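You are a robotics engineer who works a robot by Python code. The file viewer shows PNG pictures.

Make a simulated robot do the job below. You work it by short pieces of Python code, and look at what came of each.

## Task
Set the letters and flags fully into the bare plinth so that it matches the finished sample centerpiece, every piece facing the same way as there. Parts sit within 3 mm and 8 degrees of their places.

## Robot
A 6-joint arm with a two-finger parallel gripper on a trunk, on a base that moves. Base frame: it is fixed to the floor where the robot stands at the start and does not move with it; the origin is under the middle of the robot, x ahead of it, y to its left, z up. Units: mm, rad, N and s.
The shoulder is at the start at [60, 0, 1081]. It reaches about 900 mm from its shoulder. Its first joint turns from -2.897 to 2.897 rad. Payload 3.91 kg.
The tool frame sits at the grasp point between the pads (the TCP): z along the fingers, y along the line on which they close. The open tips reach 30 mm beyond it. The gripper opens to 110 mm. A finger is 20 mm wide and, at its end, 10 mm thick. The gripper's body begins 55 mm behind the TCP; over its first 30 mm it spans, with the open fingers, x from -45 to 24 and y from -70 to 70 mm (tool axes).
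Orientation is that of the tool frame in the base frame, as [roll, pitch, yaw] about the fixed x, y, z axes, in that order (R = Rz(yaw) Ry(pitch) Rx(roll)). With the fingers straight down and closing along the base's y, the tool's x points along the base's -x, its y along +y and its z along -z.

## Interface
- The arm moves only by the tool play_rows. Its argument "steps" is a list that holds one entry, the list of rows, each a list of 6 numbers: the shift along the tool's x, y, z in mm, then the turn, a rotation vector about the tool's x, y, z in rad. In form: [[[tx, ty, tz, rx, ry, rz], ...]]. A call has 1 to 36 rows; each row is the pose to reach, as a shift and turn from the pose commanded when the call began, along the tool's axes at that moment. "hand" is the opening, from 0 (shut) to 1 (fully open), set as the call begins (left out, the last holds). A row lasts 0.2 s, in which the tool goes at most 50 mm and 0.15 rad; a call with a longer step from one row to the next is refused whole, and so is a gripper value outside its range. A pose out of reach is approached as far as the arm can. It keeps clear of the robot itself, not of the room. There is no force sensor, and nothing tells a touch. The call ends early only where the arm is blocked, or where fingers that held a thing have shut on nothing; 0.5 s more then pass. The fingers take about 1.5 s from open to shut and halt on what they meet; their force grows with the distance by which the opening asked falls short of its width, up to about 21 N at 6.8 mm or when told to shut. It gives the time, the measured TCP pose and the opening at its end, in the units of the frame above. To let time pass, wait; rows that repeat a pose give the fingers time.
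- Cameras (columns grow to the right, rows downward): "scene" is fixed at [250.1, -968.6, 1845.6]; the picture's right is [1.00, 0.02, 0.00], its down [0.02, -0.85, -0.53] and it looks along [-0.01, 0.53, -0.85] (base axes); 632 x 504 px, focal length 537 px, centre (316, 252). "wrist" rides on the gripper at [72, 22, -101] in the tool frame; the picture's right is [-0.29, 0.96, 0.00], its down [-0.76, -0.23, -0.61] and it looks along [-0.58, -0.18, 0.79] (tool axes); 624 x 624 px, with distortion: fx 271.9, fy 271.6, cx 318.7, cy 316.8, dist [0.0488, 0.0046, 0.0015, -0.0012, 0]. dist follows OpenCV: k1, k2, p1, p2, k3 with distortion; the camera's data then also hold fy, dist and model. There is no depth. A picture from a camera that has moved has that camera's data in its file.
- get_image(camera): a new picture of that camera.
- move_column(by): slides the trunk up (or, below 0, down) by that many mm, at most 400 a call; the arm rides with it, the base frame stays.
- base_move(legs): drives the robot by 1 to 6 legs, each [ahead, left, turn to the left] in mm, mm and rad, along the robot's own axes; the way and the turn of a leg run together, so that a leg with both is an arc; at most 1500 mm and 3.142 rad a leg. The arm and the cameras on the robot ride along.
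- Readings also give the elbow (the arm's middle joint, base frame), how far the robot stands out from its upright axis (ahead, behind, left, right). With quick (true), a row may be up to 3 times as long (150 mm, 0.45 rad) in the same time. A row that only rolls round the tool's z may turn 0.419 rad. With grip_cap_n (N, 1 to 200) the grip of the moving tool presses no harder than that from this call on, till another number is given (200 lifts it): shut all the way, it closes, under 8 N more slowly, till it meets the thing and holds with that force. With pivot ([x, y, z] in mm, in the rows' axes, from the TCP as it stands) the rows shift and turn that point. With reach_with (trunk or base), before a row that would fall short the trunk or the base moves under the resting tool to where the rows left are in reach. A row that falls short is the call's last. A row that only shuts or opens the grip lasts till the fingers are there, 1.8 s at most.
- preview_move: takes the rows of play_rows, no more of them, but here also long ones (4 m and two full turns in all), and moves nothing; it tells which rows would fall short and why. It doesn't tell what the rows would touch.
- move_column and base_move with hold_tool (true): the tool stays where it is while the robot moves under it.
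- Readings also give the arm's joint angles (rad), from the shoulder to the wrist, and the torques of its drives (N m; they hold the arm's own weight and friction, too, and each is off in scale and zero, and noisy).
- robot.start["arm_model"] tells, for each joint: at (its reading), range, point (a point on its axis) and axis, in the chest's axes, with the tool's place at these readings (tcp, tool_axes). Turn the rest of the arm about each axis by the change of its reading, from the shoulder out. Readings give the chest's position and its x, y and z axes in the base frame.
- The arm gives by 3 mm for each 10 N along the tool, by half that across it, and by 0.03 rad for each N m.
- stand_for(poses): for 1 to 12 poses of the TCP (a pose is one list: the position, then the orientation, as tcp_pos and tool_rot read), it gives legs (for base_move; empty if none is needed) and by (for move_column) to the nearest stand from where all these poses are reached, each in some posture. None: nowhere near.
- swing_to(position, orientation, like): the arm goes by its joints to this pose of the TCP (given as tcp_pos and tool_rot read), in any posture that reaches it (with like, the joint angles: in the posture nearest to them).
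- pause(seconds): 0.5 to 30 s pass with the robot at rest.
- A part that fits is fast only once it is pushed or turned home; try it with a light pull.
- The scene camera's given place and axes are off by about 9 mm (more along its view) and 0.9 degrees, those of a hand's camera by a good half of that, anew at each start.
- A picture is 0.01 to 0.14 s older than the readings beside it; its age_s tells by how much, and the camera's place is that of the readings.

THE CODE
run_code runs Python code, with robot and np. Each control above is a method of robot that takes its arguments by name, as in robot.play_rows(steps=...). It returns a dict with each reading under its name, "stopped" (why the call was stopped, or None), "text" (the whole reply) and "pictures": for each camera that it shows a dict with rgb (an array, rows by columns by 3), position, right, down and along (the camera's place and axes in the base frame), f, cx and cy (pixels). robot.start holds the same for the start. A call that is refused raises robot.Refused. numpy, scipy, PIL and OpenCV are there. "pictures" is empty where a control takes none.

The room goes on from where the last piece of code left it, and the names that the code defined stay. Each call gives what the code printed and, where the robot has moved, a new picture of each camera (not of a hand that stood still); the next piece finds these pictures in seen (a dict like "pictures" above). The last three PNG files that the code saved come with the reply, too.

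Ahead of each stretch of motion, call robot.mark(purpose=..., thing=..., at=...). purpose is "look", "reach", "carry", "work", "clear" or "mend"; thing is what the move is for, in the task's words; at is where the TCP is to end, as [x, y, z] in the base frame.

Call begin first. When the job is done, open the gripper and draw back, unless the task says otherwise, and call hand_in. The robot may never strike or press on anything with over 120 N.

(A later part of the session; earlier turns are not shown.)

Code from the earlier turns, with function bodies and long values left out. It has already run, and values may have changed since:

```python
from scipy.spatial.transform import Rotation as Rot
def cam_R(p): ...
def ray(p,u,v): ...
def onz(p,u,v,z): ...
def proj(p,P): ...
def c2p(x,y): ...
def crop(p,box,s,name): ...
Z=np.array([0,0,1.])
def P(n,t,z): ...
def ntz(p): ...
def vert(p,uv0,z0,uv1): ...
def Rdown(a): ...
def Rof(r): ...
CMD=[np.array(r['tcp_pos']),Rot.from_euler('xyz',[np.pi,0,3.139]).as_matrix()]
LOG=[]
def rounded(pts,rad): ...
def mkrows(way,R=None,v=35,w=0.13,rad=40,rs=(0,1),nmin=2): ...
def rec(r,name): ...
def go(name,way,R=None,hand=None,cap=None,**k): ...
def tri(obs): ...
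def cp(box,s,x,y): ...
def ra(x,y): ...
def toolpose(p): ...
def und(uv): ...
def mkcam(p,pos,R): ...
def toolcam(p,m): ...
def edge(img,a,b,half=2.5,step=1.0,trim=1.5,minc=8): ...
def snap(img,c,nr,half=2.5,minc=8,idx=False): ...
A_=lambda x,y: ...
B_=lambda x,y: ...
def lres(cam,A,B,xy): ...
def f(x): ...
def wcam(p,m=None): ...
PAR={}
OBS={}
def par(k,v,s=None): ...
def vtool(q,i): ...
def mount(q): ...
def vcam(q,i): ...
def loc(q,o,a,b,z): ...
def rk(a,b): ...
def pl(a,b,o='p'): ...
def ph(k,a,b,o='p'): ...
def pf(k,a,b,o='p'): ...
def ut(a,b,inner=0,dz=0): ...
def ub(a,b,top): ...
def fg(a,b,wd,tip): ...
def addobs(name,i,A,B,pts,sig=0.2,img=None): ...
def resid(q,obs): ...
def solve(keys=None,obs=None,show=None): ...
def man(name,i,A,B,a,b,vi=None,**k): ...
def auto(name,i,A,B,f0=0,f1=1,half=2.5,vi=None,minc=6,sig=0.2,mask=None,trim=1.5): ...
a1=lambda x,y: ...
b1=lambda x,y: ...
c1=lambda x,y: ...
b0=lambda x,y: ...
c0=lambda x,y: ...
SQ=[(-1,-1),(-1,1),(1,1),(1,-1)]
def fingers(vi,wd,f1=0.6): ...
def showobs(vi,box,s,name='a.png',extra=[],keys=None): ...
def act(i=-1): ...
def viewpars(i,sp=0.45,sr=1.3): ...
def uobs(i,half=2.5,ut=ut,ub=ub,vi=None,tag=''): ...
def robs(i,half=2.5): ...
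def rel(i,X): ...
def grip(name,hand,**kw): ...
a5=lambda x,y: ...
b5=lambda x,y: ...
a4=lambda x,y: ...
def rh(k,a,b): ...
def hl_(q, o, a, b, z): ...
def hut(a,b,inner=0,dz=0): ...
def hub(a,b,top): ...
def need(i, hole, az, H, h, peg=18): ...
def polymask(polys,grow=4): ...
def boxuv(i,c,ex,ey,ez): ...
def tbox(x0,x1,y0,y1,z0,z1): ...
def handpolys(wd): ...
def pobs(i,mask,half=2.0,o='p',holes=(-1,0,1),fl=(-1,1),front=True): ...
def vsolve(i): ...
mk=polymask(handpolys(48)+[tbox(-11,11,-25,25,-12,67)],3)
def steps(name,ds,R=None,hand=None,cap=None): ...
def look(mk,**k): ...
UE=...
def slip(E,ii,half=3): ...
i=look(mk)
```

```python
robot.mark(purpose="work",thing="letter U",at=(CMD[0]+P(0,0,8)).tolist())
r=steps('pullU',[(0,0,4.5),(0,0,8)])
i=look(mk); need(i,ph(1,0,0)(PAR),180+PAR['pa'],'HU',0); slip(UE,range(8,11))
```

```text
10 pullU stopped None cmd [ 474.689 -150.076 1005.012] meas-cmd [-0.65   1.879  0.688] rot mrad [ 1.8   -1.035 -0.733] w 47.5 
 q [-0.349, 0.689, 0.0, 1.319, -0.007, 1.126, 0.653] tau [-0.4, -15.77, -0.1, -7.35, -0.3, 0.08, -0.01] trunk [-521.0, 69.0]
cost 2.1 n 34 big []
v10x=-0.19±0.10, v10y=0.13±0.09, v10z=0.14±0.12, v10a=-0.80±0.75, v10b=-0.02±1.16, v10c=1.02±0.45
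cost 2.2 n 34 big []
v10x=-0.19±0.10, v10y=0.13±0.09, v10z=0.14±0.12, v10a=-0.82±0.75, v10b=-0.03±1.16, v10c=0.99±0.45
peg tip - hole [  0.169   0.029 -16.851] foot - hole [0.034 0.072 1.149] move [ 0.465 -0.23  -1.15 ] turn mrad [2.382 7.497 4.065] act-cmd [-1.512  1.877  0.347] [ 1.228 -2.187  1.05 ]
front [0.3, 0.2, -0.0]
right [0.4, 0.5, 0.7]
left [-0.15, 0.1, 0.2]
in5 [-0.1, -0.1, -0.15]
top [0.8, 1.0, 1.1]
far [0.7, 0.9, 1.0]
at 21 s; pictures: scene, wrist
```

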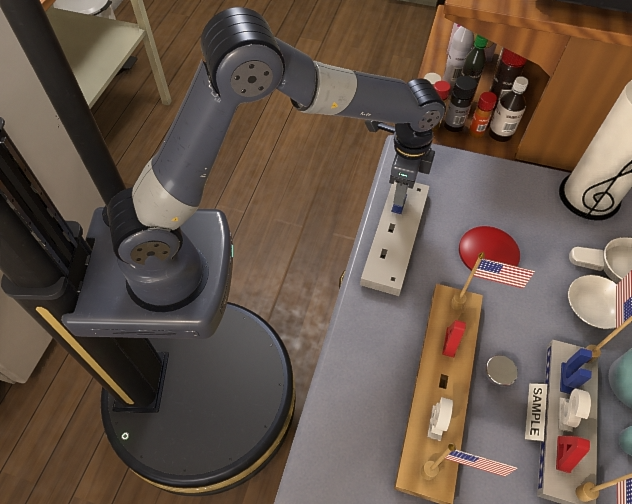

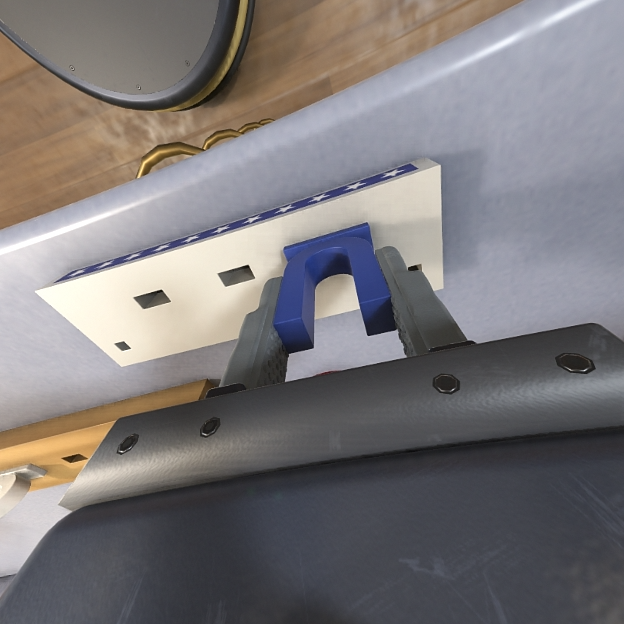

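```python
r=steps('pullU2',[(0,0,2.0)])
i=look(mk); need(i,ph(1,0,0)(PAR),180+PAR['pa'],'HU',0); slip(UE,range(8,12))
```

```text
11 pullU2 stopped None cmd [ 474.689 -150.076 1007.012] meas-cmd [-1.518  1.643  0.788] rot mrad [ 1.8   -1.035 -0.733] w 47.5 
 q [-0.349, 0.686, 0.0, 1.316, -0.007, 1.133, 0.653] tau [-0.43, -15.86, -0.01, -6.93, -0.16, -0.06, -0.06] trunk [-521.0, 69.0]
cost 2.1 n 34 big []
v11x=-0.51±0.10, v11y=0.03±0.09, v11z=0.36±0.12, v11a=-0.66±0.76, v11b=0.28±1.16, v11c=-0.21±0.45
cost 1.9 n 34 big []
v11x=-0.52±0.10, v11y=0.03±0.09, v11z=0.37±0.12, v11a=-0.61±0.76, v11b=0.27±1.16, v11c=-0.26±0.45
peg tip - hole [ -0.052   0.014 -13.952] foot - hole [-0.182  0.063  4.047] move [ 0.664 -0.242 -4.048] turn mrad [2.706 7.235 4.22 ] act-cmd [-1.711  1.889  1.245] [ 0.905 -1.925  0.893]
front [0.3, 0.2, -0.0, -0.0]
right [0.4, 0.5, 0.7, 0.7]
left [-0.15, 0.1, 0.2, 0.2]
in5 [-0.1, -0.1, -0.15, -0.15]
top [0.8, 1.0, 1.1, 1.2]
far [0.7, 0.9, 1.0, 0.9]
at 22 s; pictures: scene, wrist
```

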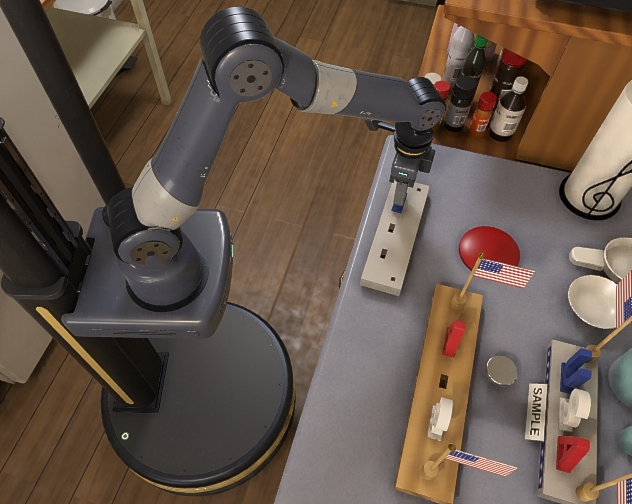

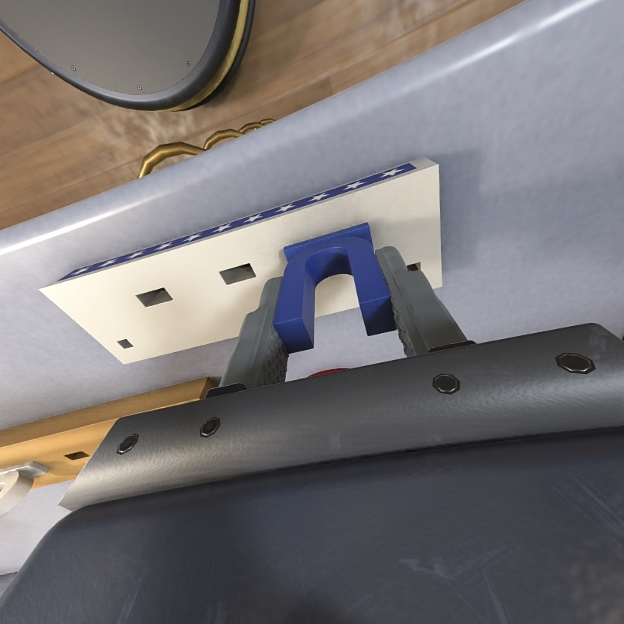

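```python
robot.mark(purpose="work",thing="letter U",at=(CMD[0]+P(0,0,16)).tolist())
r=steps('clearU',[(0,0,5),(0,.2,11),(0,.3,16)])
i=look(mk); need(i,ph(1,0,0)(PAR),180+PAR['pa'],'HU',0); slip(UE,range(10,13))
```

```text
12 clearU stopped None cmd [ 474.689 -149.776 1023.012] meas-cmd [-1.06   3.851  1.188] rot mrad [ 0.763 -1.996 -0.74 ] w 47.5 
 q [-0.349, 0.665, 0.0, 1.295, -0.009, 1.175, 0.654] tau [0.08, -15.59, -0.04, -7.11, -0.06, -0.11, -0.07] trunk [-521.0, 69.0]
cost 3.0 n 40 big []
v12x=-0.20±0.12, v12y=-0.08±0.10, v12z=0.37±0.12, v12a=-0.79±0.79, v12b=0.03±1.14, v12c=0.85±0.45
cost 2.6 n 40 big []
v12x=-0.20±0.12, v12y=-0.08±0.10, v12z=0.38±0.12, v12a=-0.73±0.79, v12b=0.01±1.14, v12c=0.77±0.45
peg tip - hole [0.325 0.077 2.585] foot - hole [ 0.183  0.161 20.585] move [  0.344  -0.468 -20.585] turn mrad [4.62  7.92  4.442] act-cmd [-1.391  1.815  1.782] [-1.01  -2.605  0.668]
front [-0.0, -0.0, 0.05]
right [0.7, 0.7, 0.7]
left [0.2, 0.2, 0.2]
in5 [-0.15, -0.15, -0.15]
top [1.1, 1.2, 1.1]
far [1.0, 0.9, 0.9]
at 23 s; pictures: scene, wrist
```

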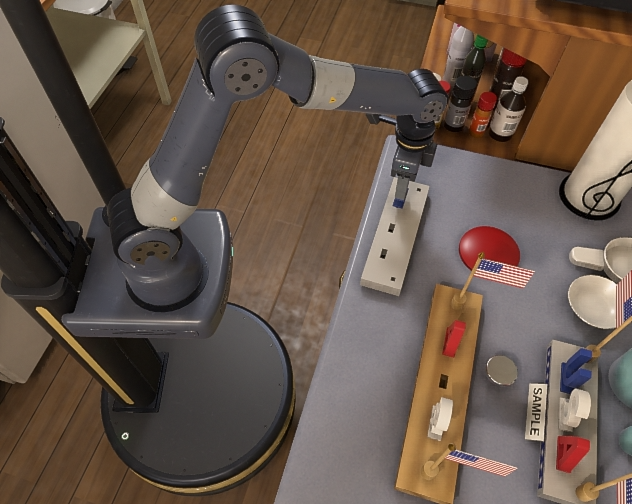

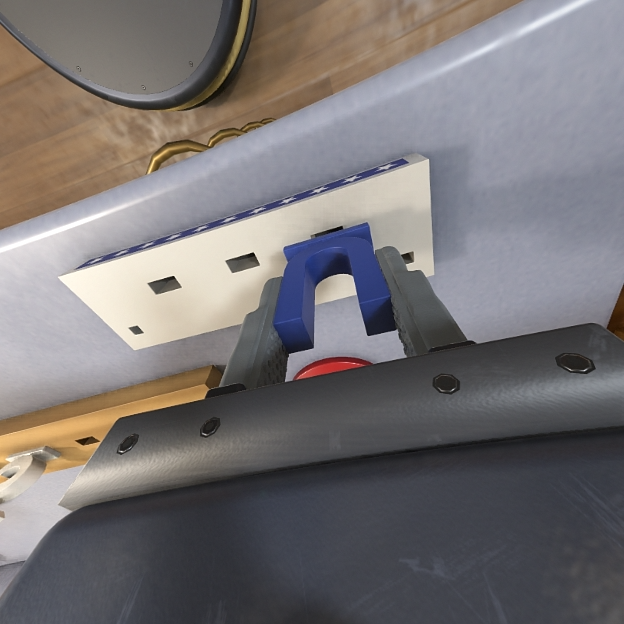

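```python
robot.mark(purpose="work",thing="letter U",at=(CMD[0]+P(0,0,-20.5)).tolist())
r=steps('inU3',[(0,0,-4),(0,0,-8),(0,0,-11),(0,0,-14)])
i=look(mk); tg,_=need(i,ph(1,0,0)(PAR),180+PAR['pa'],'HU',0)
if CMD[0][2]-tg[2]<8.5:
    r=steps('pressU2',[(0,0,-4),(0,-.2,-8),(0,-.2,-11),(0,-.2,-14),(0,-.2,-17.5)])
    i=look(mk); need(i,ph(1,0,0)(PAR),180+PAR['pa'],'HU',0)
slip(UE,range(12,len(LOG)))
```

```text
13 inU3 stopped None cmd [ 474.689 -149.776 1009.012] meas-cmd [-2.737  1.634  1.588] rot mrad [ 3.87  -4.115 -0.711] w 47.5 
 q [-0.349, 0.681, 0.0, 1.316, -0.007, 1.136, 0.653] tau [-0.32, -14.88, 0.04, -6.77, -0.36, 0.19, 0.02] trunk [-521.0, 69.0]
cost 3.0 n 36 big []
v13x=0.02±0.11, v13y=-0.19±0.09, v13z=0.63±0.12, v13a=-1.08±0.76, v13b=0.22±1.14, v13c=1.45±0.45
cost 2.9 n 36 big []
v13x=0.02±0.11, v13y=-0.18±0.09, v13z=0.61±0.12, v13a=-1.14±0.76, v13b=0.28±1.14, v13c=1.43±0.44
peg tip - hole [ -0.258   0.064 -11.083] foot - hole [-0.418  0.087  6.917] move [ 1.011 -0.174 -6.917] turn mrad [1.3   8.906 4.123] act-cmd [-2.058  1.52   2.114] [ 2.307 -3.599  0.997]
14 pressU2 stopped None cmd [ 474.689 -149.976  991.512] meas-cmd [-1.466  1.35   8.988] rot mrad [  6.585 -11.234  -3.659] w 48.0 
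 q [-0.349, 0.696, 0.0, 1.328, -0.007, 1.103, 0.653] tau [-0.4, -8.09, -0.03, -1.39, 0.03, 0.14, -0.08] trunk [-521.0, 69.0]
cost 2.3 n 34 big []
v14x=-0.07±0.09, v14y=-0.03±0.09, v14z=0.28±0.11, v14a=-0.71±0.73, v14b=0.42±1.15, v14c=1.71±0.44
cost 2.3 n 34 big []
v14x=-0.07±0.09, v14y=-0.04±0.09, v14z=0.28±0.11, v14a=-0.66±0.73, v14b=0.42±1.15, v14c=1.70±0.44
peg tip - hole [  0.466   0.19  -21.84 ] foot - hole [ 0.192  0.151 -3.842] move [ 0.82  -0.004  3.844] turn mrad [-2.207 15.185  5.325] act-cmd [-1.867  1.551  8.853] [ 5.8   -9.89  -0.183]
front [0.05, -0.0, 1.6]
right [0.7, 0.7, 0.4]
left [0.2, 0.2, 2.1]
in5 [-0.15, -0.15, 0.1]
numpy/_core/fromnumeric.py:3860: RuntimeWarning: Mean of empty slice.
  return _methods._mean(a, axis=axis, dtype=dtype,
numpy/_core/_methods.py:144: RuntimeWarning: invalid value encountered in scalar divide
  ret = ret.dtype.type(ret / rcount)
top [1.1, 1.1, nan]
far [0.9, 0.9, -2.8]
at 25 s; pictures: scene, wrist
```

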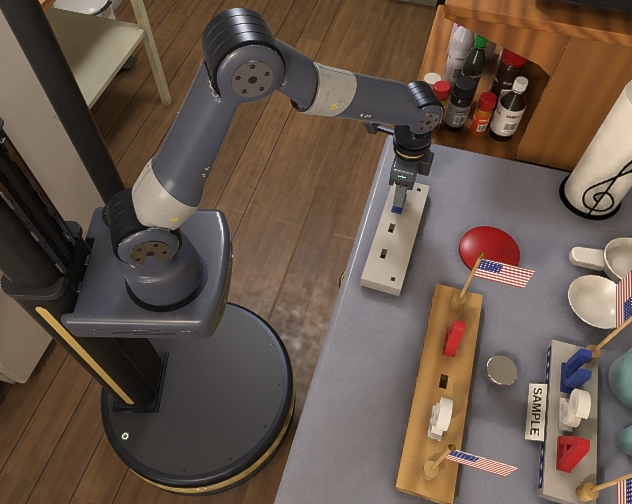

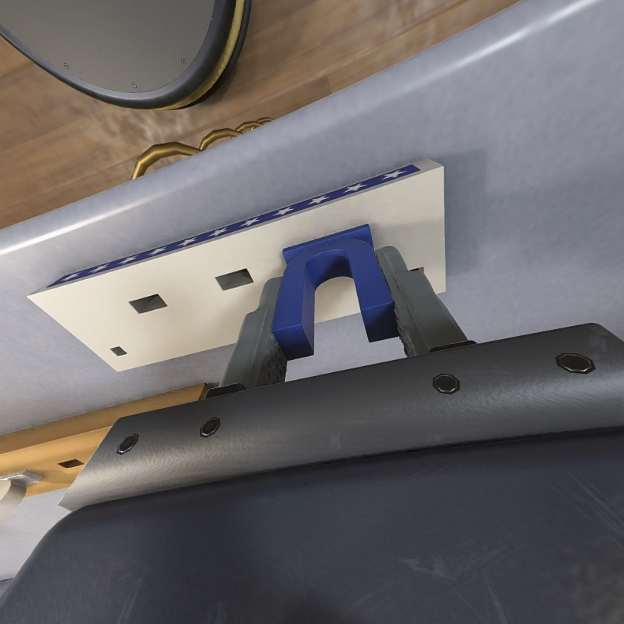

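```python
def fitU(vi,z0):
    for k,v,s in (('x',.5,3),('y',0,1),('z',z0,5),('a',0,8),('b',5,15),('c',0,8)): par('TU'+k,v,s)
    t_=lambda a,b,inner=0,dz=0:(lambda q:hl_(q,'TU',a*q['UT']/2,b*(q['UW']/2-inner*q['Uarm']),q['UH']-dz))
    b_=lambda a,b,top:(lambda q:hl_(q,'TU',a*q['UbT']/2,b*q['UbW']/2,0))
    uobs(None,3.5,t_,b_,vi,'T'); ks=[k for k in OBS if k[0] in('Tu2','Tu3','Tu5','Tu6','Tu7','Tu9','Tub')]
    solve(['TU'+k for k in 'xyzabc'],ks); need(vi,ph(1,0,0)(PAR),180+PAR['pa'],'TU',0)
    for k in [k for k in OBS if k[0][0]=='T']: del OBS[k]
fitU(8,66.6); fitU(9,66.6); fitU(14,62.6)
robot.mark(purpose="work",thing="letter U",at=(CMD[0]+P(0,0,10)).tolist())
r=steps('pullU3',[(0,0,6),(0,0,9.7)])
i=look(mk); fitU(i,62.6)
```

```text
cost 1.4 n 14 big []
TUx=0.16±0.15, TUy=-0.26±0.22, TUz=67.57±0.28, TUa=0.86±2.93, TUb=8.50±1.85, TUc=3.70±2.58
peg tip - hole [  0.234  -0.542 -12.573] foot - hole [ 0.222 -0.503  5.427] move [-0.177  0.354 -5.426] turn mrad [2.165 0.692 6.483] act-cmd [-1.669  1.27   2.089] [ 2.049 -2.306  1.34 ]
cost 1.8 n 14 big []
TUx=0.25±0.15, TUy=-0.33±0.22, TUz=67.46±0.28, TUa=2.19±2.93, TUb=9.35±1.86, TUc=3.43±2.58
peg tip - hole [  0.315  -0.49  -18.61 ] foot - hole [ 0.295 -0.464 -0.61 ] move [-0.222  0.368  0.611] turn mrad [1.389 1.103 6.547] act-cmd [-1.593  1.54   7.446] [ 4.123 -3.622  1.016]
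cost 2.6 n 14 big []
TUx=0.92±0.14, TUy=-0.54±0.21, TUz=63.34±0.26, TUa=4.97±2.81, TUb=20.46±1.84, TUc=2.05±2.59
peg tip - hole [ -0.372  -0.463 -18.595] foot - hole [-0.302 -0.425 -0.595] move [0.057 0.292 0.595] turn mrad [ 2.083 -3.838  6.395] act-cmd [-1.867  1.551  8.853] [ 5.8   -9.89  -0.183]
15 pullU3 stopped None cmd [ 474.689 -149.976 1001.212] meas-cmd [-1.342  2.42   1.188] rot mrad [ 4.755 -7.151 -0.694] w 47.5 
 q [-0.349, 0.689, 0.0, 1.328, -0.009, 1.112, 0.654] tau [-0.62, -15.95, -0.09, -6.28, -0.08, 0.47, 0.01] trunk [-521.0, 69.0]
cost 4.9 n 34 big []
v15x=-0.56±0.10, v15y=-0.59±0.09, v15z=0.31±0.11, v15a=-1.63±0.74, v15b=0.27±1.15, v15c=1.36±0.45
cost 4.3 n 34 big []
v15x=-0.57±0.10, v15y=-0.59±0.09, v15z=0.32±0.11, v15a=-1.58±0.74, v15b=0.31±1.15, v15c=1.30±0.44
cost 2.9 n 14 big []
TUx=0.88±0.14, TUy=-0.51±0.21, TUz=63.23±0.26, TUa=4.97±2.80, TUb=20.29±1.84, TUc=2.16±2.59
peg tip - hole [ -0.446  -0.491 -16.23 ] foot - hole [-0.331 -0.4    1.77 ] move [-0.073  0.08  -1.769] turn mrad [ 5.05  -6.359  4.602] act-cmd [-1.758  1.744  1.401] [ 2.854 -7.185  1.721]
at 26 s; pictures: scene, wrist
```

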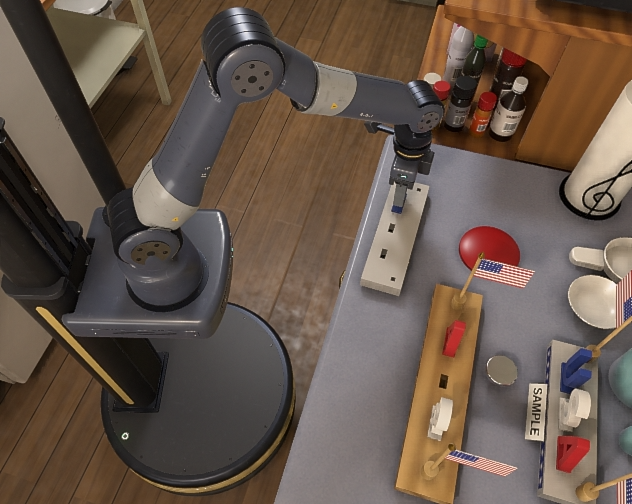

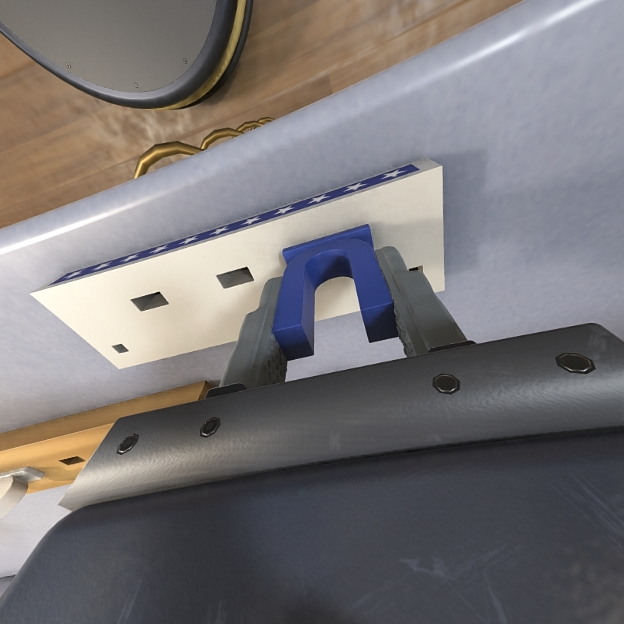

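```python
robot.mark(purpose="work",thing="letter U",at=(CMD[0]+P(0,0,-2.4)).tolist())
r=steps('seatU',[(0,0,-2.5),(0,0,-4)])
robot.mark(purpose="clear",thing="letter U",at=CMD[0].tolist())
r=grip('relU',58/110)
i=len(LOG)-1; mk2=polymask(handpolys(58)+[tbox(-11,11,-25,25,-16,64)],3); look(mk2); fitU(i,62.5)
c1_=vcam(PAR,1); rz=PAR['rz']
def inr(X): d=X-loc(PAR,'r',0,0,rz); return np.array([d@(loc(PAR,'r',1,0,0)-loc(PAR,'r',0,0,0)),d@(loc(PAR,'r',0,1,0)-loc(PAR,'r',0,0,0)),d[2]])
for nm,uv,z in [('S',c1(888,318),5),('S',c1(1302,176),0),('S',c1(1372,350),0),('U',a1(298,395),5),('U',a1(950,185),5),('A',b1(68,472),0),('A',b1(530,325),5),('A',b1(95,635),0)]: print(nm,inr(onz(c1_,*uv,rz+z)))
for nm,ob in [('col2',[(0,c0(546,402)),(1,c1(466,594)),(2,cp((0,20),3,288,942))]),('col1',[(1,b1(1202,266)),(5,(0,0))][:1]+[(4,(598,158))])]:
    X,e=tri([(vcam(PAR,i),uv) for i,uv in ob]); print(nm,inr(X),e)
```

```text
16 seatU stopped None cmd [ 474.689 -149.976  997.212] meas-cmd [-1.983  1.728  2.488] rot mrad [ 5.679 -9.188 -0.677] w 47.5 
 q [-0.349, 0.693, 0.0, 1.332, -0.009, 1.103, 0.654] tau [-0.51, -12.81, 0.03, -4.61, 0.15, 0.34, -0.04] trunk [-521.0, 69.0]
17 relU stopped None cmd [ 474.689 -149.976  997.212] meas-cmd [-1.694  1.806  1.388] rot mrad [ 1.915  1.962 -1.736] w 57.2 
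 q [-0.349, 0.698, 0.0, 1.33, -0.005, 1.11, 0.651] tau [-0.58, -14.9, 0.05, -7.06, -0.03, -0.06, 0.01] trunk [-521.0, 69.0]
cost 5.6 n 34 big []
v17x=-0.78±0.09, v17y=-0.75±0.08, v17z=-0.19±0.11, v17a=-1.23±0.73, v17b=0.30±1.15, v17c=1.23±0.44
cost 5.1 n 34 big []
v17x=-0.79±0.09, v17y=-0.76±0.08, v17z=-0.18±0.11, v17a=-1.20±0.73, v17b=0.29±1.15, v17c=1.06±0.44
few Tu2 None
few Tu3 None
few Tu7 None
cost 0.2 n 8 big []
TUx=-1.11±0.28, TUy=0.15±0.33, TUz=62.74±0.75, TUa=0.68±4.08, TUb=7.35±3.90, TUc=-0.71±4.71
peg tip - hole [  0.195  -0.574 -19.859] foot - hole [ 0.224 -0.508 -1.859] move [-0.323  0.273  1.856] turn mrad [ 3.682 -1.587  2.162] act-cmd [-2.689  1.198  1.266] [0.415 1.127 1.244]
S [  -9.895 -102.518    5.   ]
S [-10.188 -48.698   0.   ]
S [ 12.441 -49.162   0.   ]
U [-10.101 -27.022   5.   ]
U [-10.165  26.838   5.   ]
A [-9.689 47.97   0.   ]
A [-10.059 101.636   5.   ]
A [11.606 48.306  0.   ]
col2 [  -0.334 -154.738   29.515] [0.2, 0.37, 0.21]
col1 [ 18.811 194.423 -26.907] [0.05, 0.05]
at 27 s; pictures: scene, wrist
```

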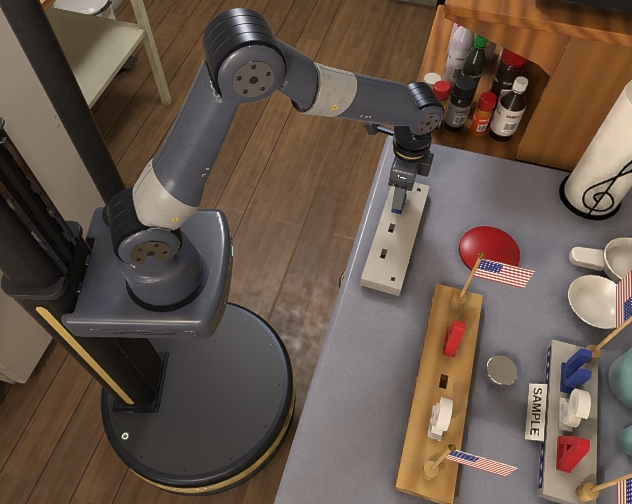

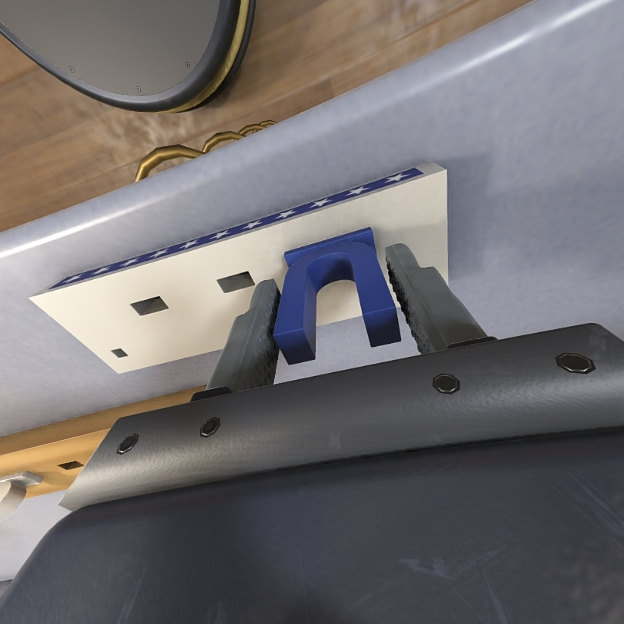

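```python
BIAS=P(-1.0,1.3,1.8)
par('rp',75,0.3); par('rf',155,0.4); par('UbW',54,0.3)
Sc=loc(PAR,'r',0,-75,PAR['rz']); tg=Sc+122*Z-BIAS; c=ntz(CMD[0])
robot.mark(purpose="reach",thing="letter S",at=(tg+BIAS).tolist())
r=go('preS',[P(c[0],c[1],1050),P(c[0],c[1],1085),P(490,-500,1080),tg],Rdown(90+PAR['ra']),v=45,rad=100,rs=(.13,.95)); act()
```

```text
rows 17
18 preS stopped None cmd [ 625.984 -584.402 1058.231] meas-cmd [-0.247  1.056 -0.631] rot mrad [-1.001 -0.591  3.079] w 57.2 
 q [0.518, 0.85, 0.0, 0.867, -0.002, 1.422, 1.316] tau [-0.81, -18.52, 0.03, -7.63, -0.1, -0.21, -0.04] trunk [-521.0, 69.0]
act [ 625.248 -583.952 1058.907] d [-0.736  0.45   0.677] [-1.926 -1.428  6.52 ]
at 31 s; pictures: scene, wrist
```

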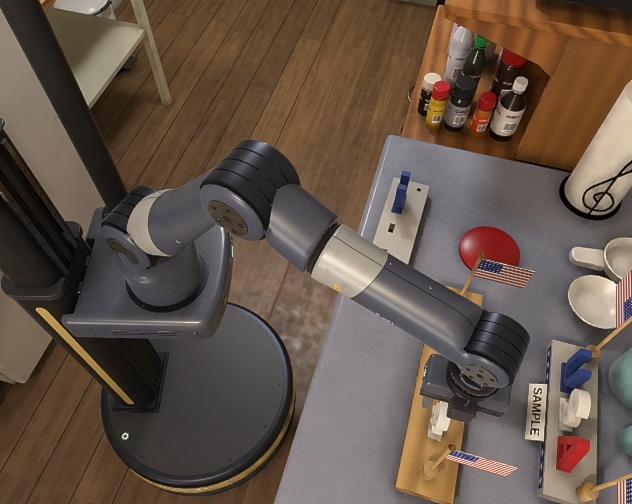

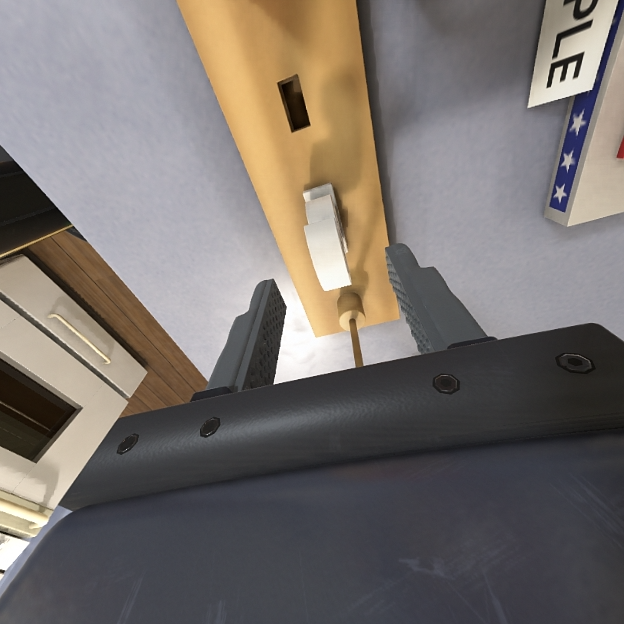

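```python
def rbox(i,k,h=80,ht=27,hn=10,pitch=75): 
    o=loc(PAR,'r',0,0,0); return boxuv(i,loc(PAR,'r',0,k*pitch,PAR['rz']+h/2),(loc(PAR,'r',hn,0,0)-o),(loc(PAR,'r',0,ht,0)-o),Z*h/2)
def robs2(i,mask,half,holes):
    for k in [k for k in OBS if k[1]==i and k[0][0]=='r']: del OBS[k]
    kw=dict(mask=mask,half=half); c=vcam(PAR,i)
    for nm,A,B in (('rf',rk(-1,-1),rk(-1,1)),('rb',rk(1,-1),rk(1,1)),('rl',rk(-1,-1),rk(1,-1)),('rr',rk(-1,1),rk(1,1))):
        s=np.linspace(0,1,200); X=(A(PAR)+s[:,None]*(B(PAR)-A(PAR))-c['position'])@cam_R(c); ok=(X[:,2]>0)&(np.abs(X[:,:2]).max(1)<1.1*X[:,2])
        if ok.sum()>5:
            s0,s1=s[ok][[0,-1]]
            if nm in('rf','rb'): auto(nm,i,A,B,s0,(s0+s1)/2,**kw); auto(nm+'2',i,A,B,(s0+s1)/2,s1,**kw)
            else: auto(nm,i,A,B,s0,s1,**kw)
    for k in holes:
        for j in range(4): auto(f'rh{k}_{j}',i,rh(k,*SQ[j]),rh(k,*SQ[(j+1)%4]),**kw)
for k in [k for k in OBS if k[1] is not None and 8<=k[1]<=17]: del OBS[k]
i=18; viewpars(i); m_=polymask(handpolys(57)+[rbox(i,-1),rbox(i,-1,30,12,12,155)],3)
robs2(i,m_,3,[0]); vsolve(i); robs2(i,m_,1.5,[0])
def allkeys():
    vs={k[1] for k in OBS}; return [k for k in PAR if not(k[0]=='v' and int(k[1:-1]) not in vs) and k[0] not in 'HT']
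solve(allkeys(),show=['m','r','U','p','v18'])
showobs(i,(160,0,440,380),4); print(rel(i,loc(PAR,'r',0,-75,PAR['rz'])))
crop(LOG[i]['w'],(280,170,390,340),8,'b.png')
```

```text
cost 5.7 n 18 big []
v18x=-0.22±0.16, v18y=0.14±0.15, v18z=0.87±0.17, v18a=-0.85±1.06, v18b=0.63±1.19, v18c=-0.74±0.72
cost 43.9 n 300 big [(('u6', 2), [2.9, 2.8])]
mx=-2.56±0.26, my=-7.77±0.14, mz=3.34±0.84, ma=-2.25±0.61, mb=9.50±1.12, mc=-1.02±1.05, rn=625.58±0.31, rt=-508.11±0.27, ra=-0.22±0.06, rz=936.80±1.02, rL=379.82±1.04, rW=89.65±0.26, Un=625.51±0.36, Ut=-508.20±0.23, Ua=-0.08±0.12, UH=78.40±0.50, UW=48.32±0.21, UT=17.58±0.11, Uarm=12.26±0.07, UbW=54.00±0.30, UbT=20.84±0.51, pn=483.15±0.33, pt=-214.70±0.24, pa=-1.95±0.06, pz=937.00±0.90, pL=269.59±0.32, pW=79.70±0.12, UbH=5.00±2.00, rhn=-0.07±0.08, rht=-0.24±0.18, rhl=25.11±0.10, rp=75.00±0.30, rf=155.00±0.40, v18x=0.06±0.35, v18y=0.02±0.31, v18z=0.71±0.25, v18a=-0.36±1.18, v18b=0.20±1.25, v18c=-0.67±0.85
[  0.73   -0.368 122.162]
at 31 s; pictures: a.png, b.png
```

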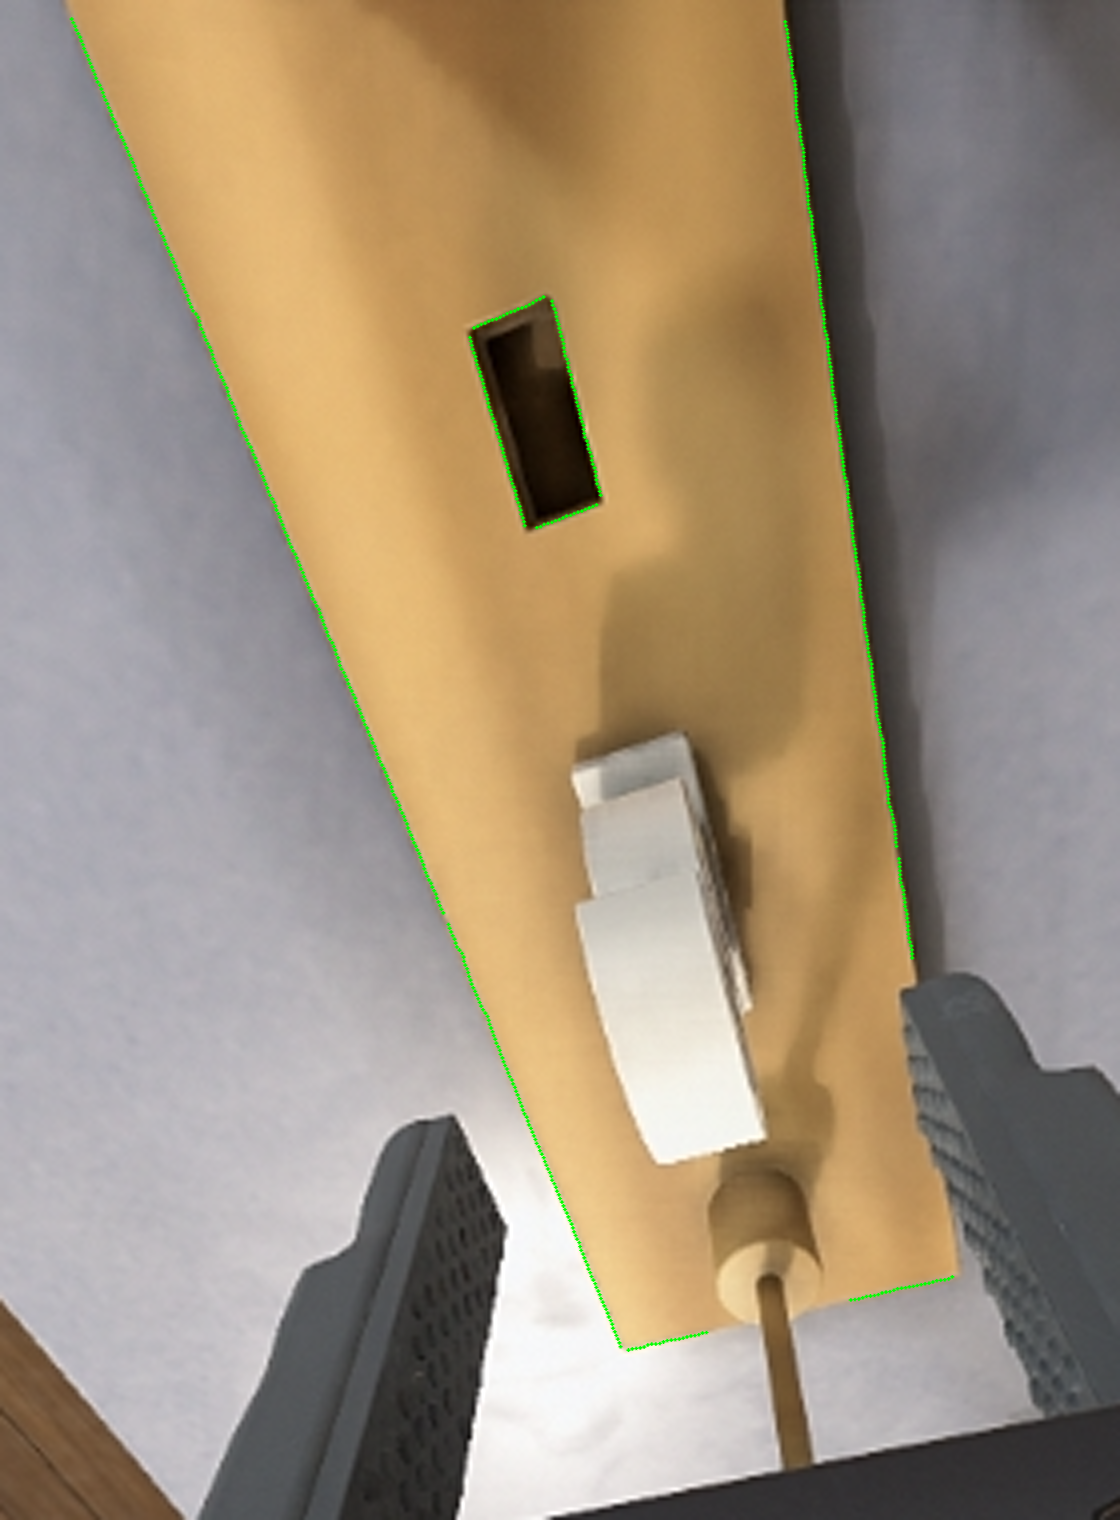

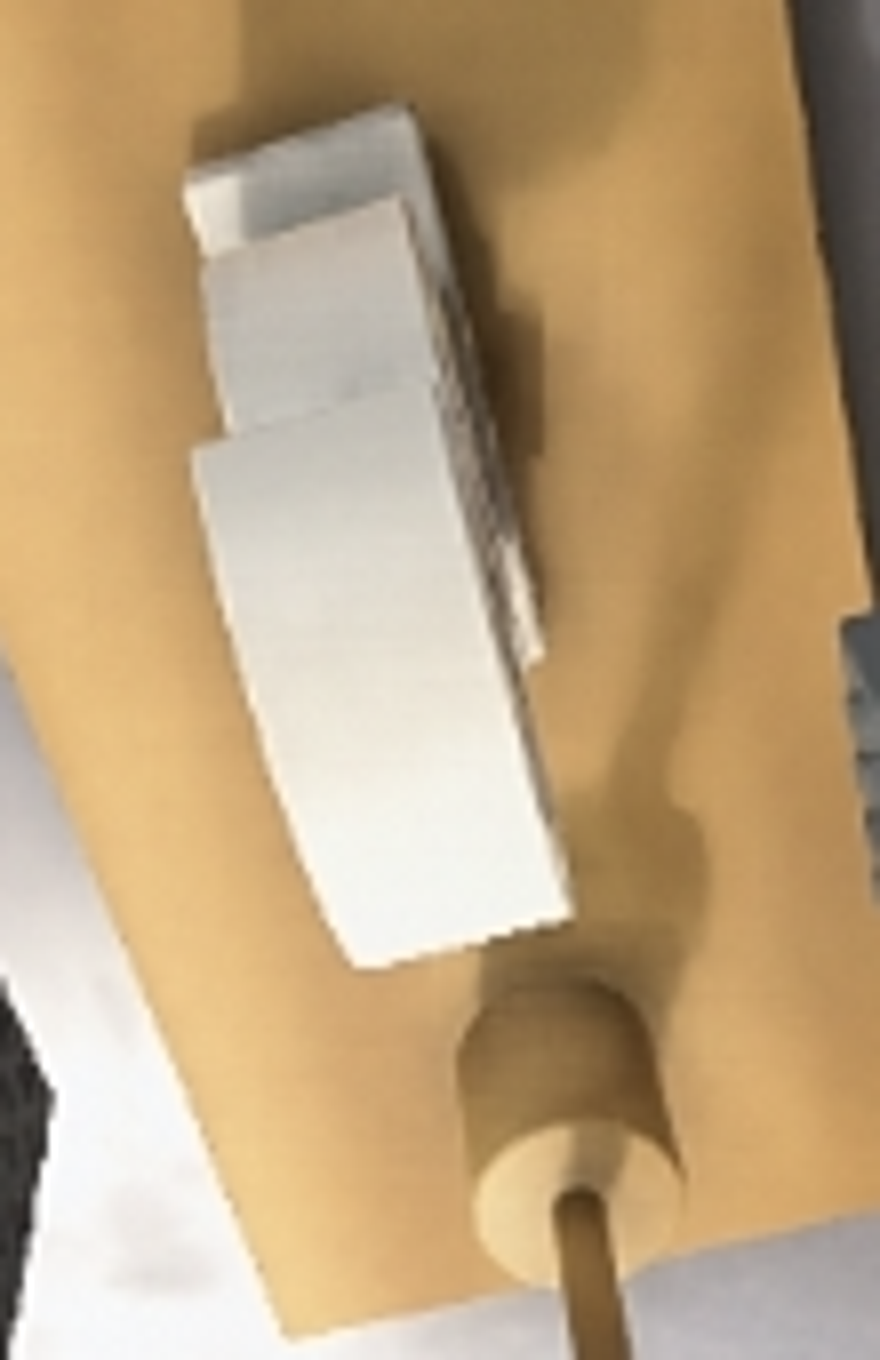

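```python
tg=CMD[0]+P(-0.2,0.3,-63)
robot.mark(purpose="reach",thing="letter S",at=(tg+BIAS).tolist())
r=go('atS',[tg],Rdown(90+PAR['ra']-0.2),hand=32/110,v=20)
def rlook(m_,holes):
    i=len(LOG)-1; robs2(i,m_,3,holes); vsolve(i); robs2(i,m_,1.5,holes); vsolve(i)
i=len(LOG)-1; viewpars(i); m_=polymask(handpolys(32)+[rbox(i,-1),rbox(i,-1,30,12,12,155)],3); rlook(m_,[0]); print(rel(i,loc(PAR,'r',0,-75,PAR['rz'])))
def plate(i,k): return [proj(vcam(PAR,i),[loc(PAR,'r',a*10,k*75+b*27,PAR['rz']+z) for a,b in SQ+SQ[:1]]) for z in(0,5)]
showobs(i,(250,170,410,390),6,extra=plate(i,-1))
```

```text
rows 6
19 atS stopped None cmd [ 625.784 -584.102  995.231] meas-cmd [0.445 1.615 0.969] rot mrad [-3.002 -0.581  6.843] w 32.4 
 q [0.515, 0.911, 0.0, 0.953, -0.002, 1.276, 1.321] tau [-0.65, -18.82, 0.0, -7.69, -0.02, -0.12, -0.07] trunk [-521.0, 69.0]
cost 4.2 n 16 big []
v19x=0.72±0.10, v19y=0.52±0.08, v19z=0.03±0.14, v19a=0.38±1.18, v19b=-0.06±1.24, v19c=-0.69±0.72
cost 4.2 n 16 big []
v19x=0.72±0.10, v19y=0.51±0.08, v19z=0.03±0.14, v19a=0.42±1.18, v19b=-0.08±1.24, v19c=-0.68±0.72
[-1.668 -1.333 58.944]
at 34 s; pictures: scene, wrist, a.png
```

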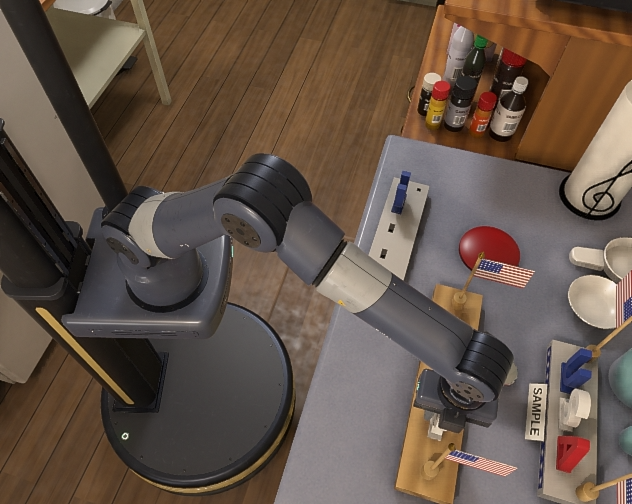

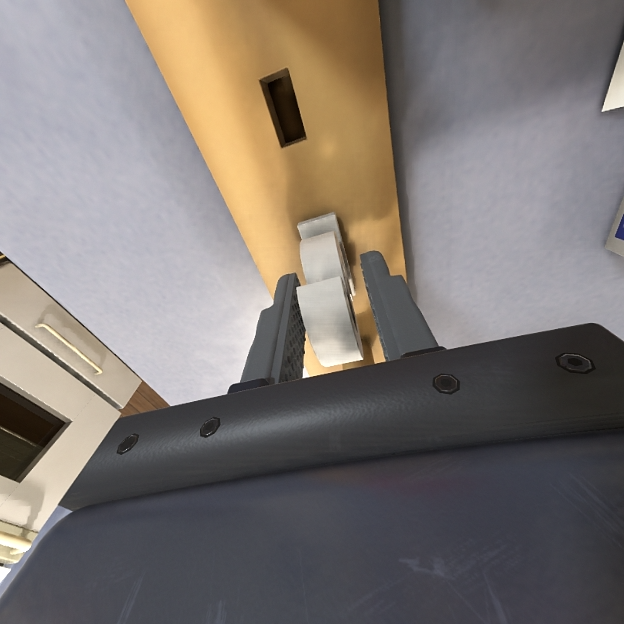

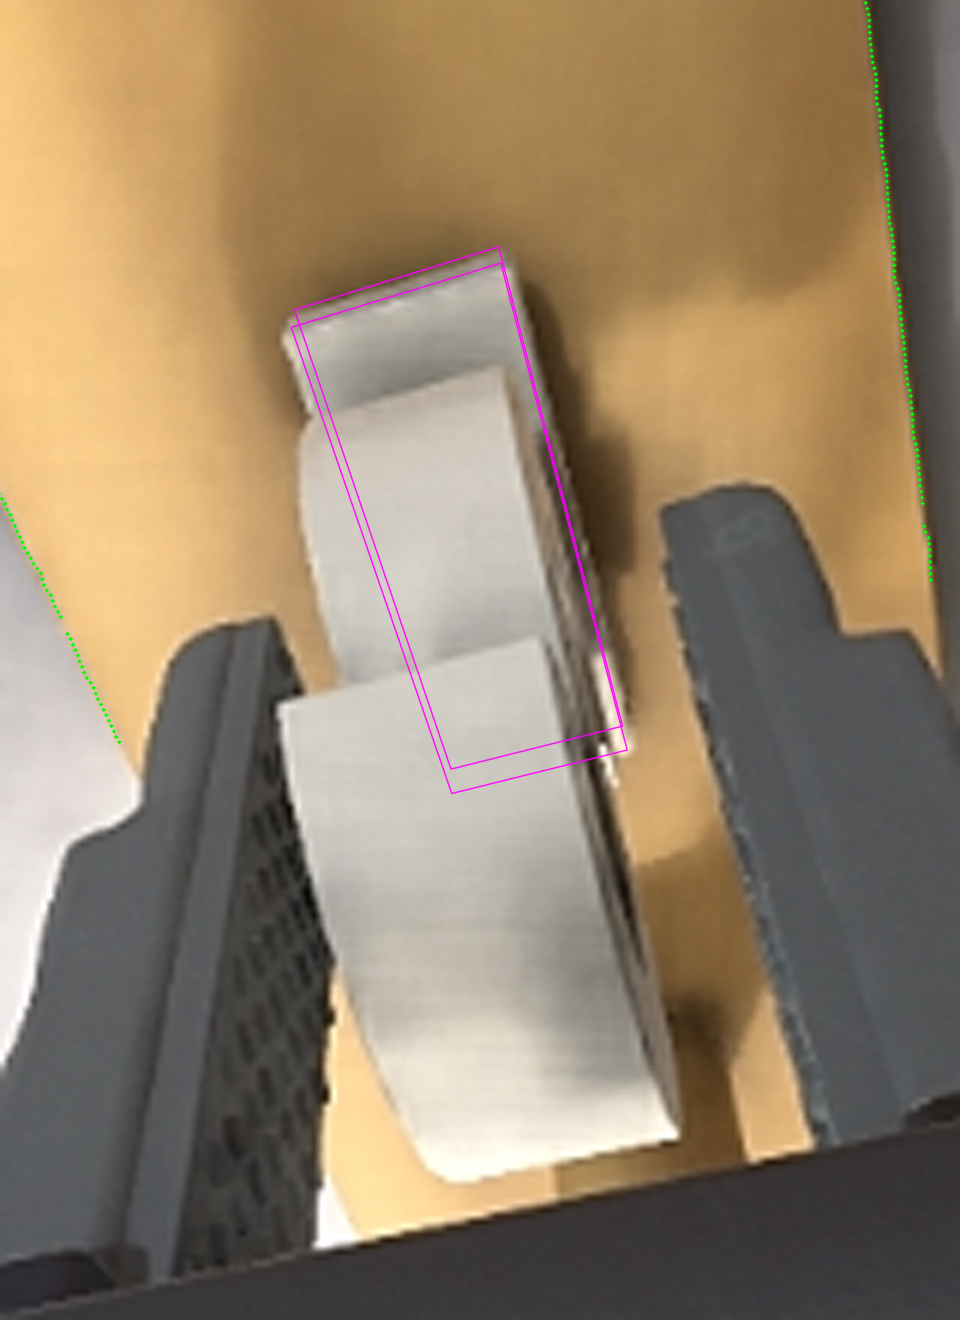

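```python
r=steps('gS',[(-0.7,0,0)],hand=0)
if r['width']>19: r=grip('gS2',0)
iS=len(LOG)-1; viewpars(iS); rlook(m_,[0]); print(rel(iS,loc(PAR,'r',0,-75,PAR['rz'])))
s19=lambda x,y:cp((250,170),6,x,y)
SE=dict(end=(s19(300,312),s19(495,250)),right=(s19(512,270),s19(545,400)),left=(s19(283,340),s19(308,405)),top=(s19(285,703),s19(535,637)),far=(s19(470,1180),s19(672,1138)),tr=(s19(548,660),s19(600,860)))
slip(SE,[19,iS],4)
crop(LOG[iS]['w'],(250,170,410,390),6,'a.png')
```

```text
20 gS stopped None cmd [ 625.084 -584.102  995.231] meas-cmd [-0.994  1.862  1.469] rot mrad [-2.986  1.618 -2.161] w 17.7 
 q [0.517, 0.909, 0.0, 0.956, -0.003, 1.276, 1.328] tau [-0.54, -18.51, -0.04, -7.67, -0.04, -0.14, -0.04] trunk [-521.0, 69.0]
cost 6.7 n 16 big []
v20x=1.08±0.10, v20y=0.17±0.08, v20z=-0.39±0.15, v20a=-0.25±1.18, v20b=-0.34±1.24, v20c=0.26±0.70
cost 6.2 n 16 big []
v20x=1.08±0.10, v20y=0.16±0.08, v20z=-0.41±0.14, v20a=-0.15±1.18, v20b=-0.37±1.24, v20c=0.36±0.70
[-0.871 -0.243 59.264]
end [0.4, -1.2]
right [-0.2, -2.6]
left [0.1, -2.1]
top [0.0, -1.9]
far [0.0, -1.4]
tr [0.7, -2.5]
at 34 s; pictures: scene, wrist, a.png
```

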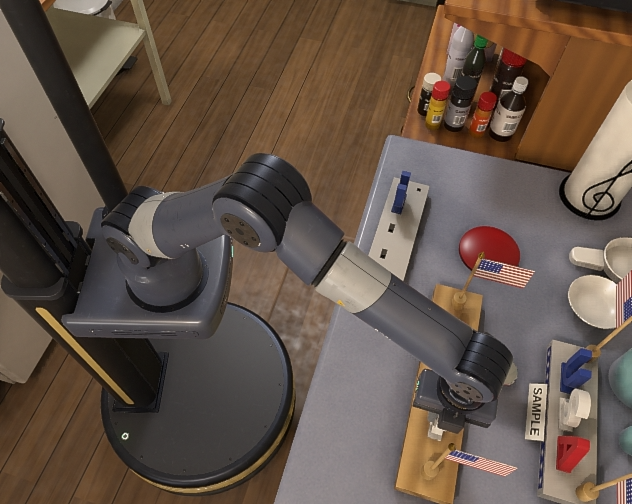

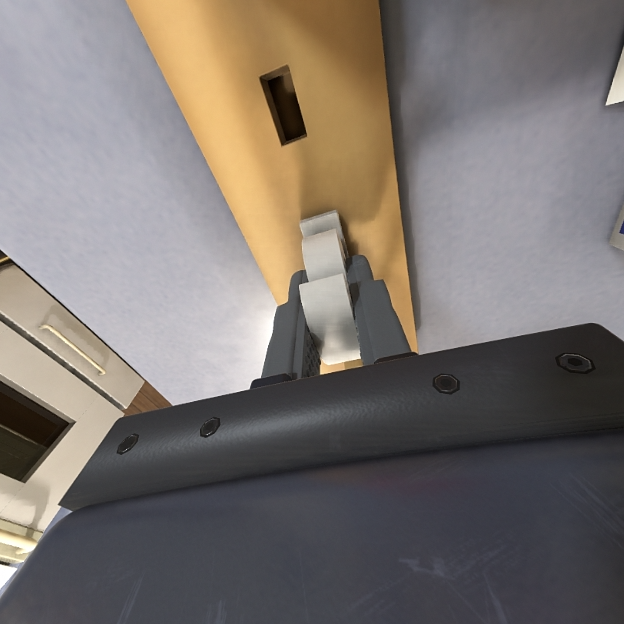

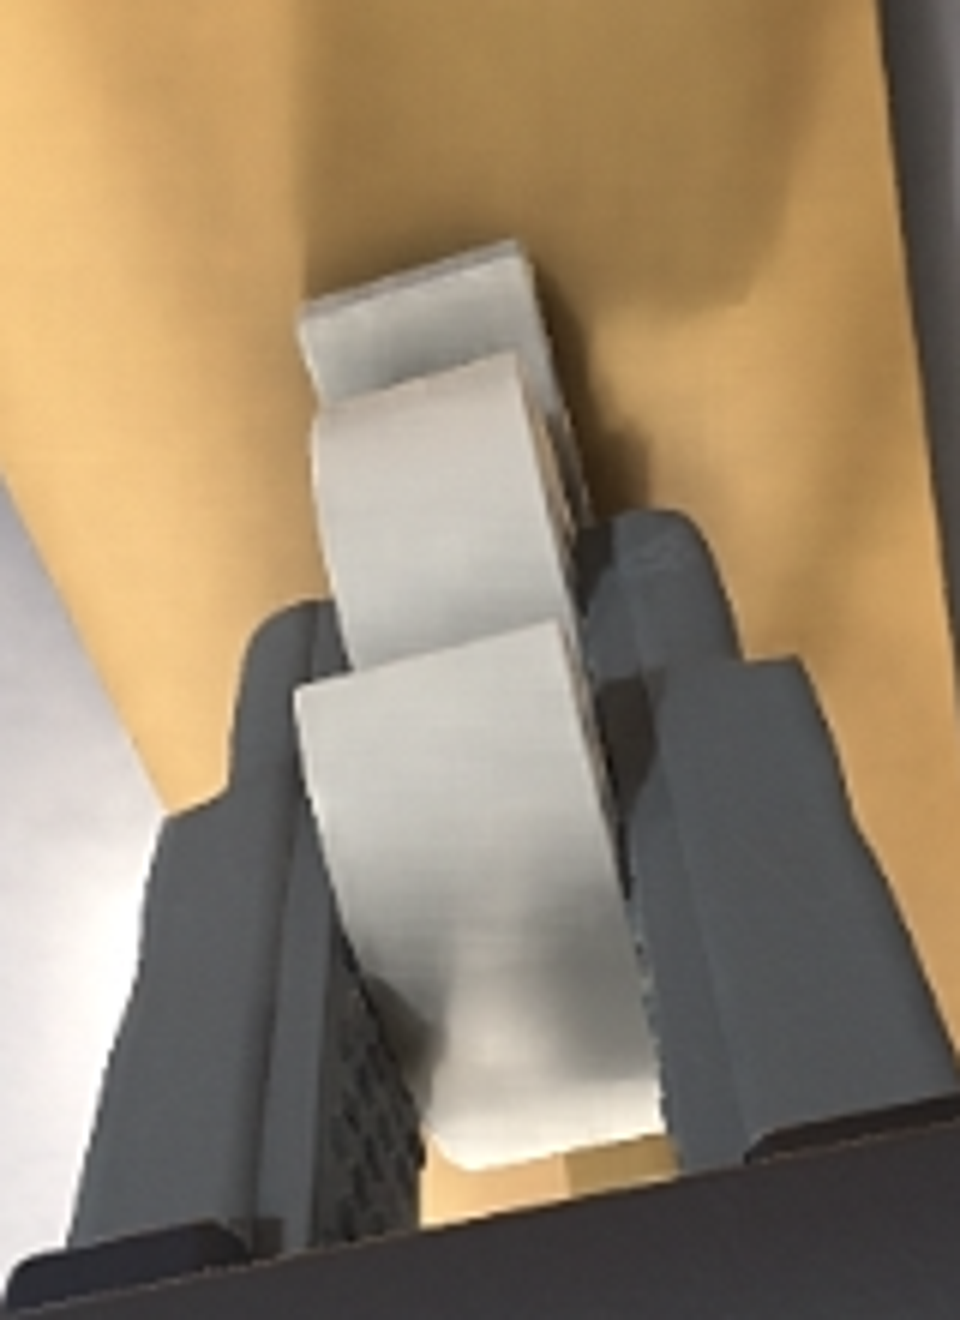

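```python
def held(H,i,X,y=0.):
    t,R=vtool(PAR,i); f_=(X-t)@R; up=Z@R
    for k,v in zip('xyzabc',(f_[0],y,f_[2],0,-up[0]*1e3,0)): par(H+k,v,.1)
    print([round(PAR[H+k],2) for k in 'xyzabc'])
held('HS',iS,loc(PAR,'r',0,-75,PAR['rz']),0.05)
Rg=Rdown(270+PAR['pa']); tg=ph(0,0,0)(PAR)+23*Z-Rg@hl_(PAR,'HS',0,0,0)-P(-1.2,1.6,1.8); c=ntz(CMD[0]); g=ntz(tg)
way=[P(c[0],c[1],c[2]+25),P(c[0],c[1],1055),P(480,-480,1058),P(g[0],g[1]-10,1052),tg]
kw=dict(v=40,w=.147,rad=70,rs=(.17,.92))
rows,_,_=mkrows(way,Rg,**kw); print(len(rows),robot.preview_move(steps=[rows])['text'],np.array(rows)[[0,1,2,3,4,-3,-2,-1]])
robot.mark(purpose="carry",thing="letter S",at=tg.tolist())
r=go('hovS',way,Rg,**kw); act()
```

```text
[-0.87, 0.05, 59.26, 0.0, 2.96, 0.0]
31 every row is in reach [[   0.      -0.      -5.689   -0.      -0.      -0.   ]
 [   0.      -0.     -17.066   -0.      -0.      -0.   ]
 [  -0.      -0.     -34.133   -0.      -0.      -0.   ]
 [   2.378   -3.366  -49.819   -0.      -0.      -0.   ]
 [  11.41   -16.151  -56.279   -0.      -0.      -0.   ]
 [ 357.869 -155.175  -36.945   -0.      -0.      -3.115]
 [ 364.175 -155.329  -27.543   -0.      -0.      -3.115]
 [ 366.206 -155.359  -22.236   -0.      -0.      -3.115]]
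rows 31
21 hovS stopped None cmd [ 472.42  -216.763 1017.467] meas-cmd [-1.778  1.738  0.233] rot mrad [-1.978  0.662 -1.91 ] w 17.7 
 q [-0.232, 0.588, 0.0, 1.442, 0.0, 1.112, -1.038] tau [0.03, -14.15, 0.01, -6.88, -0.11, -0.2, -0.08] trunk [-521.0, 69.0]
act [ 471.339 -213.37  1018.182] d [-1.081  3.393  0.716] [-1.876 -0.634 -2.315]
at 42 s; pictures: scene, wrist
```

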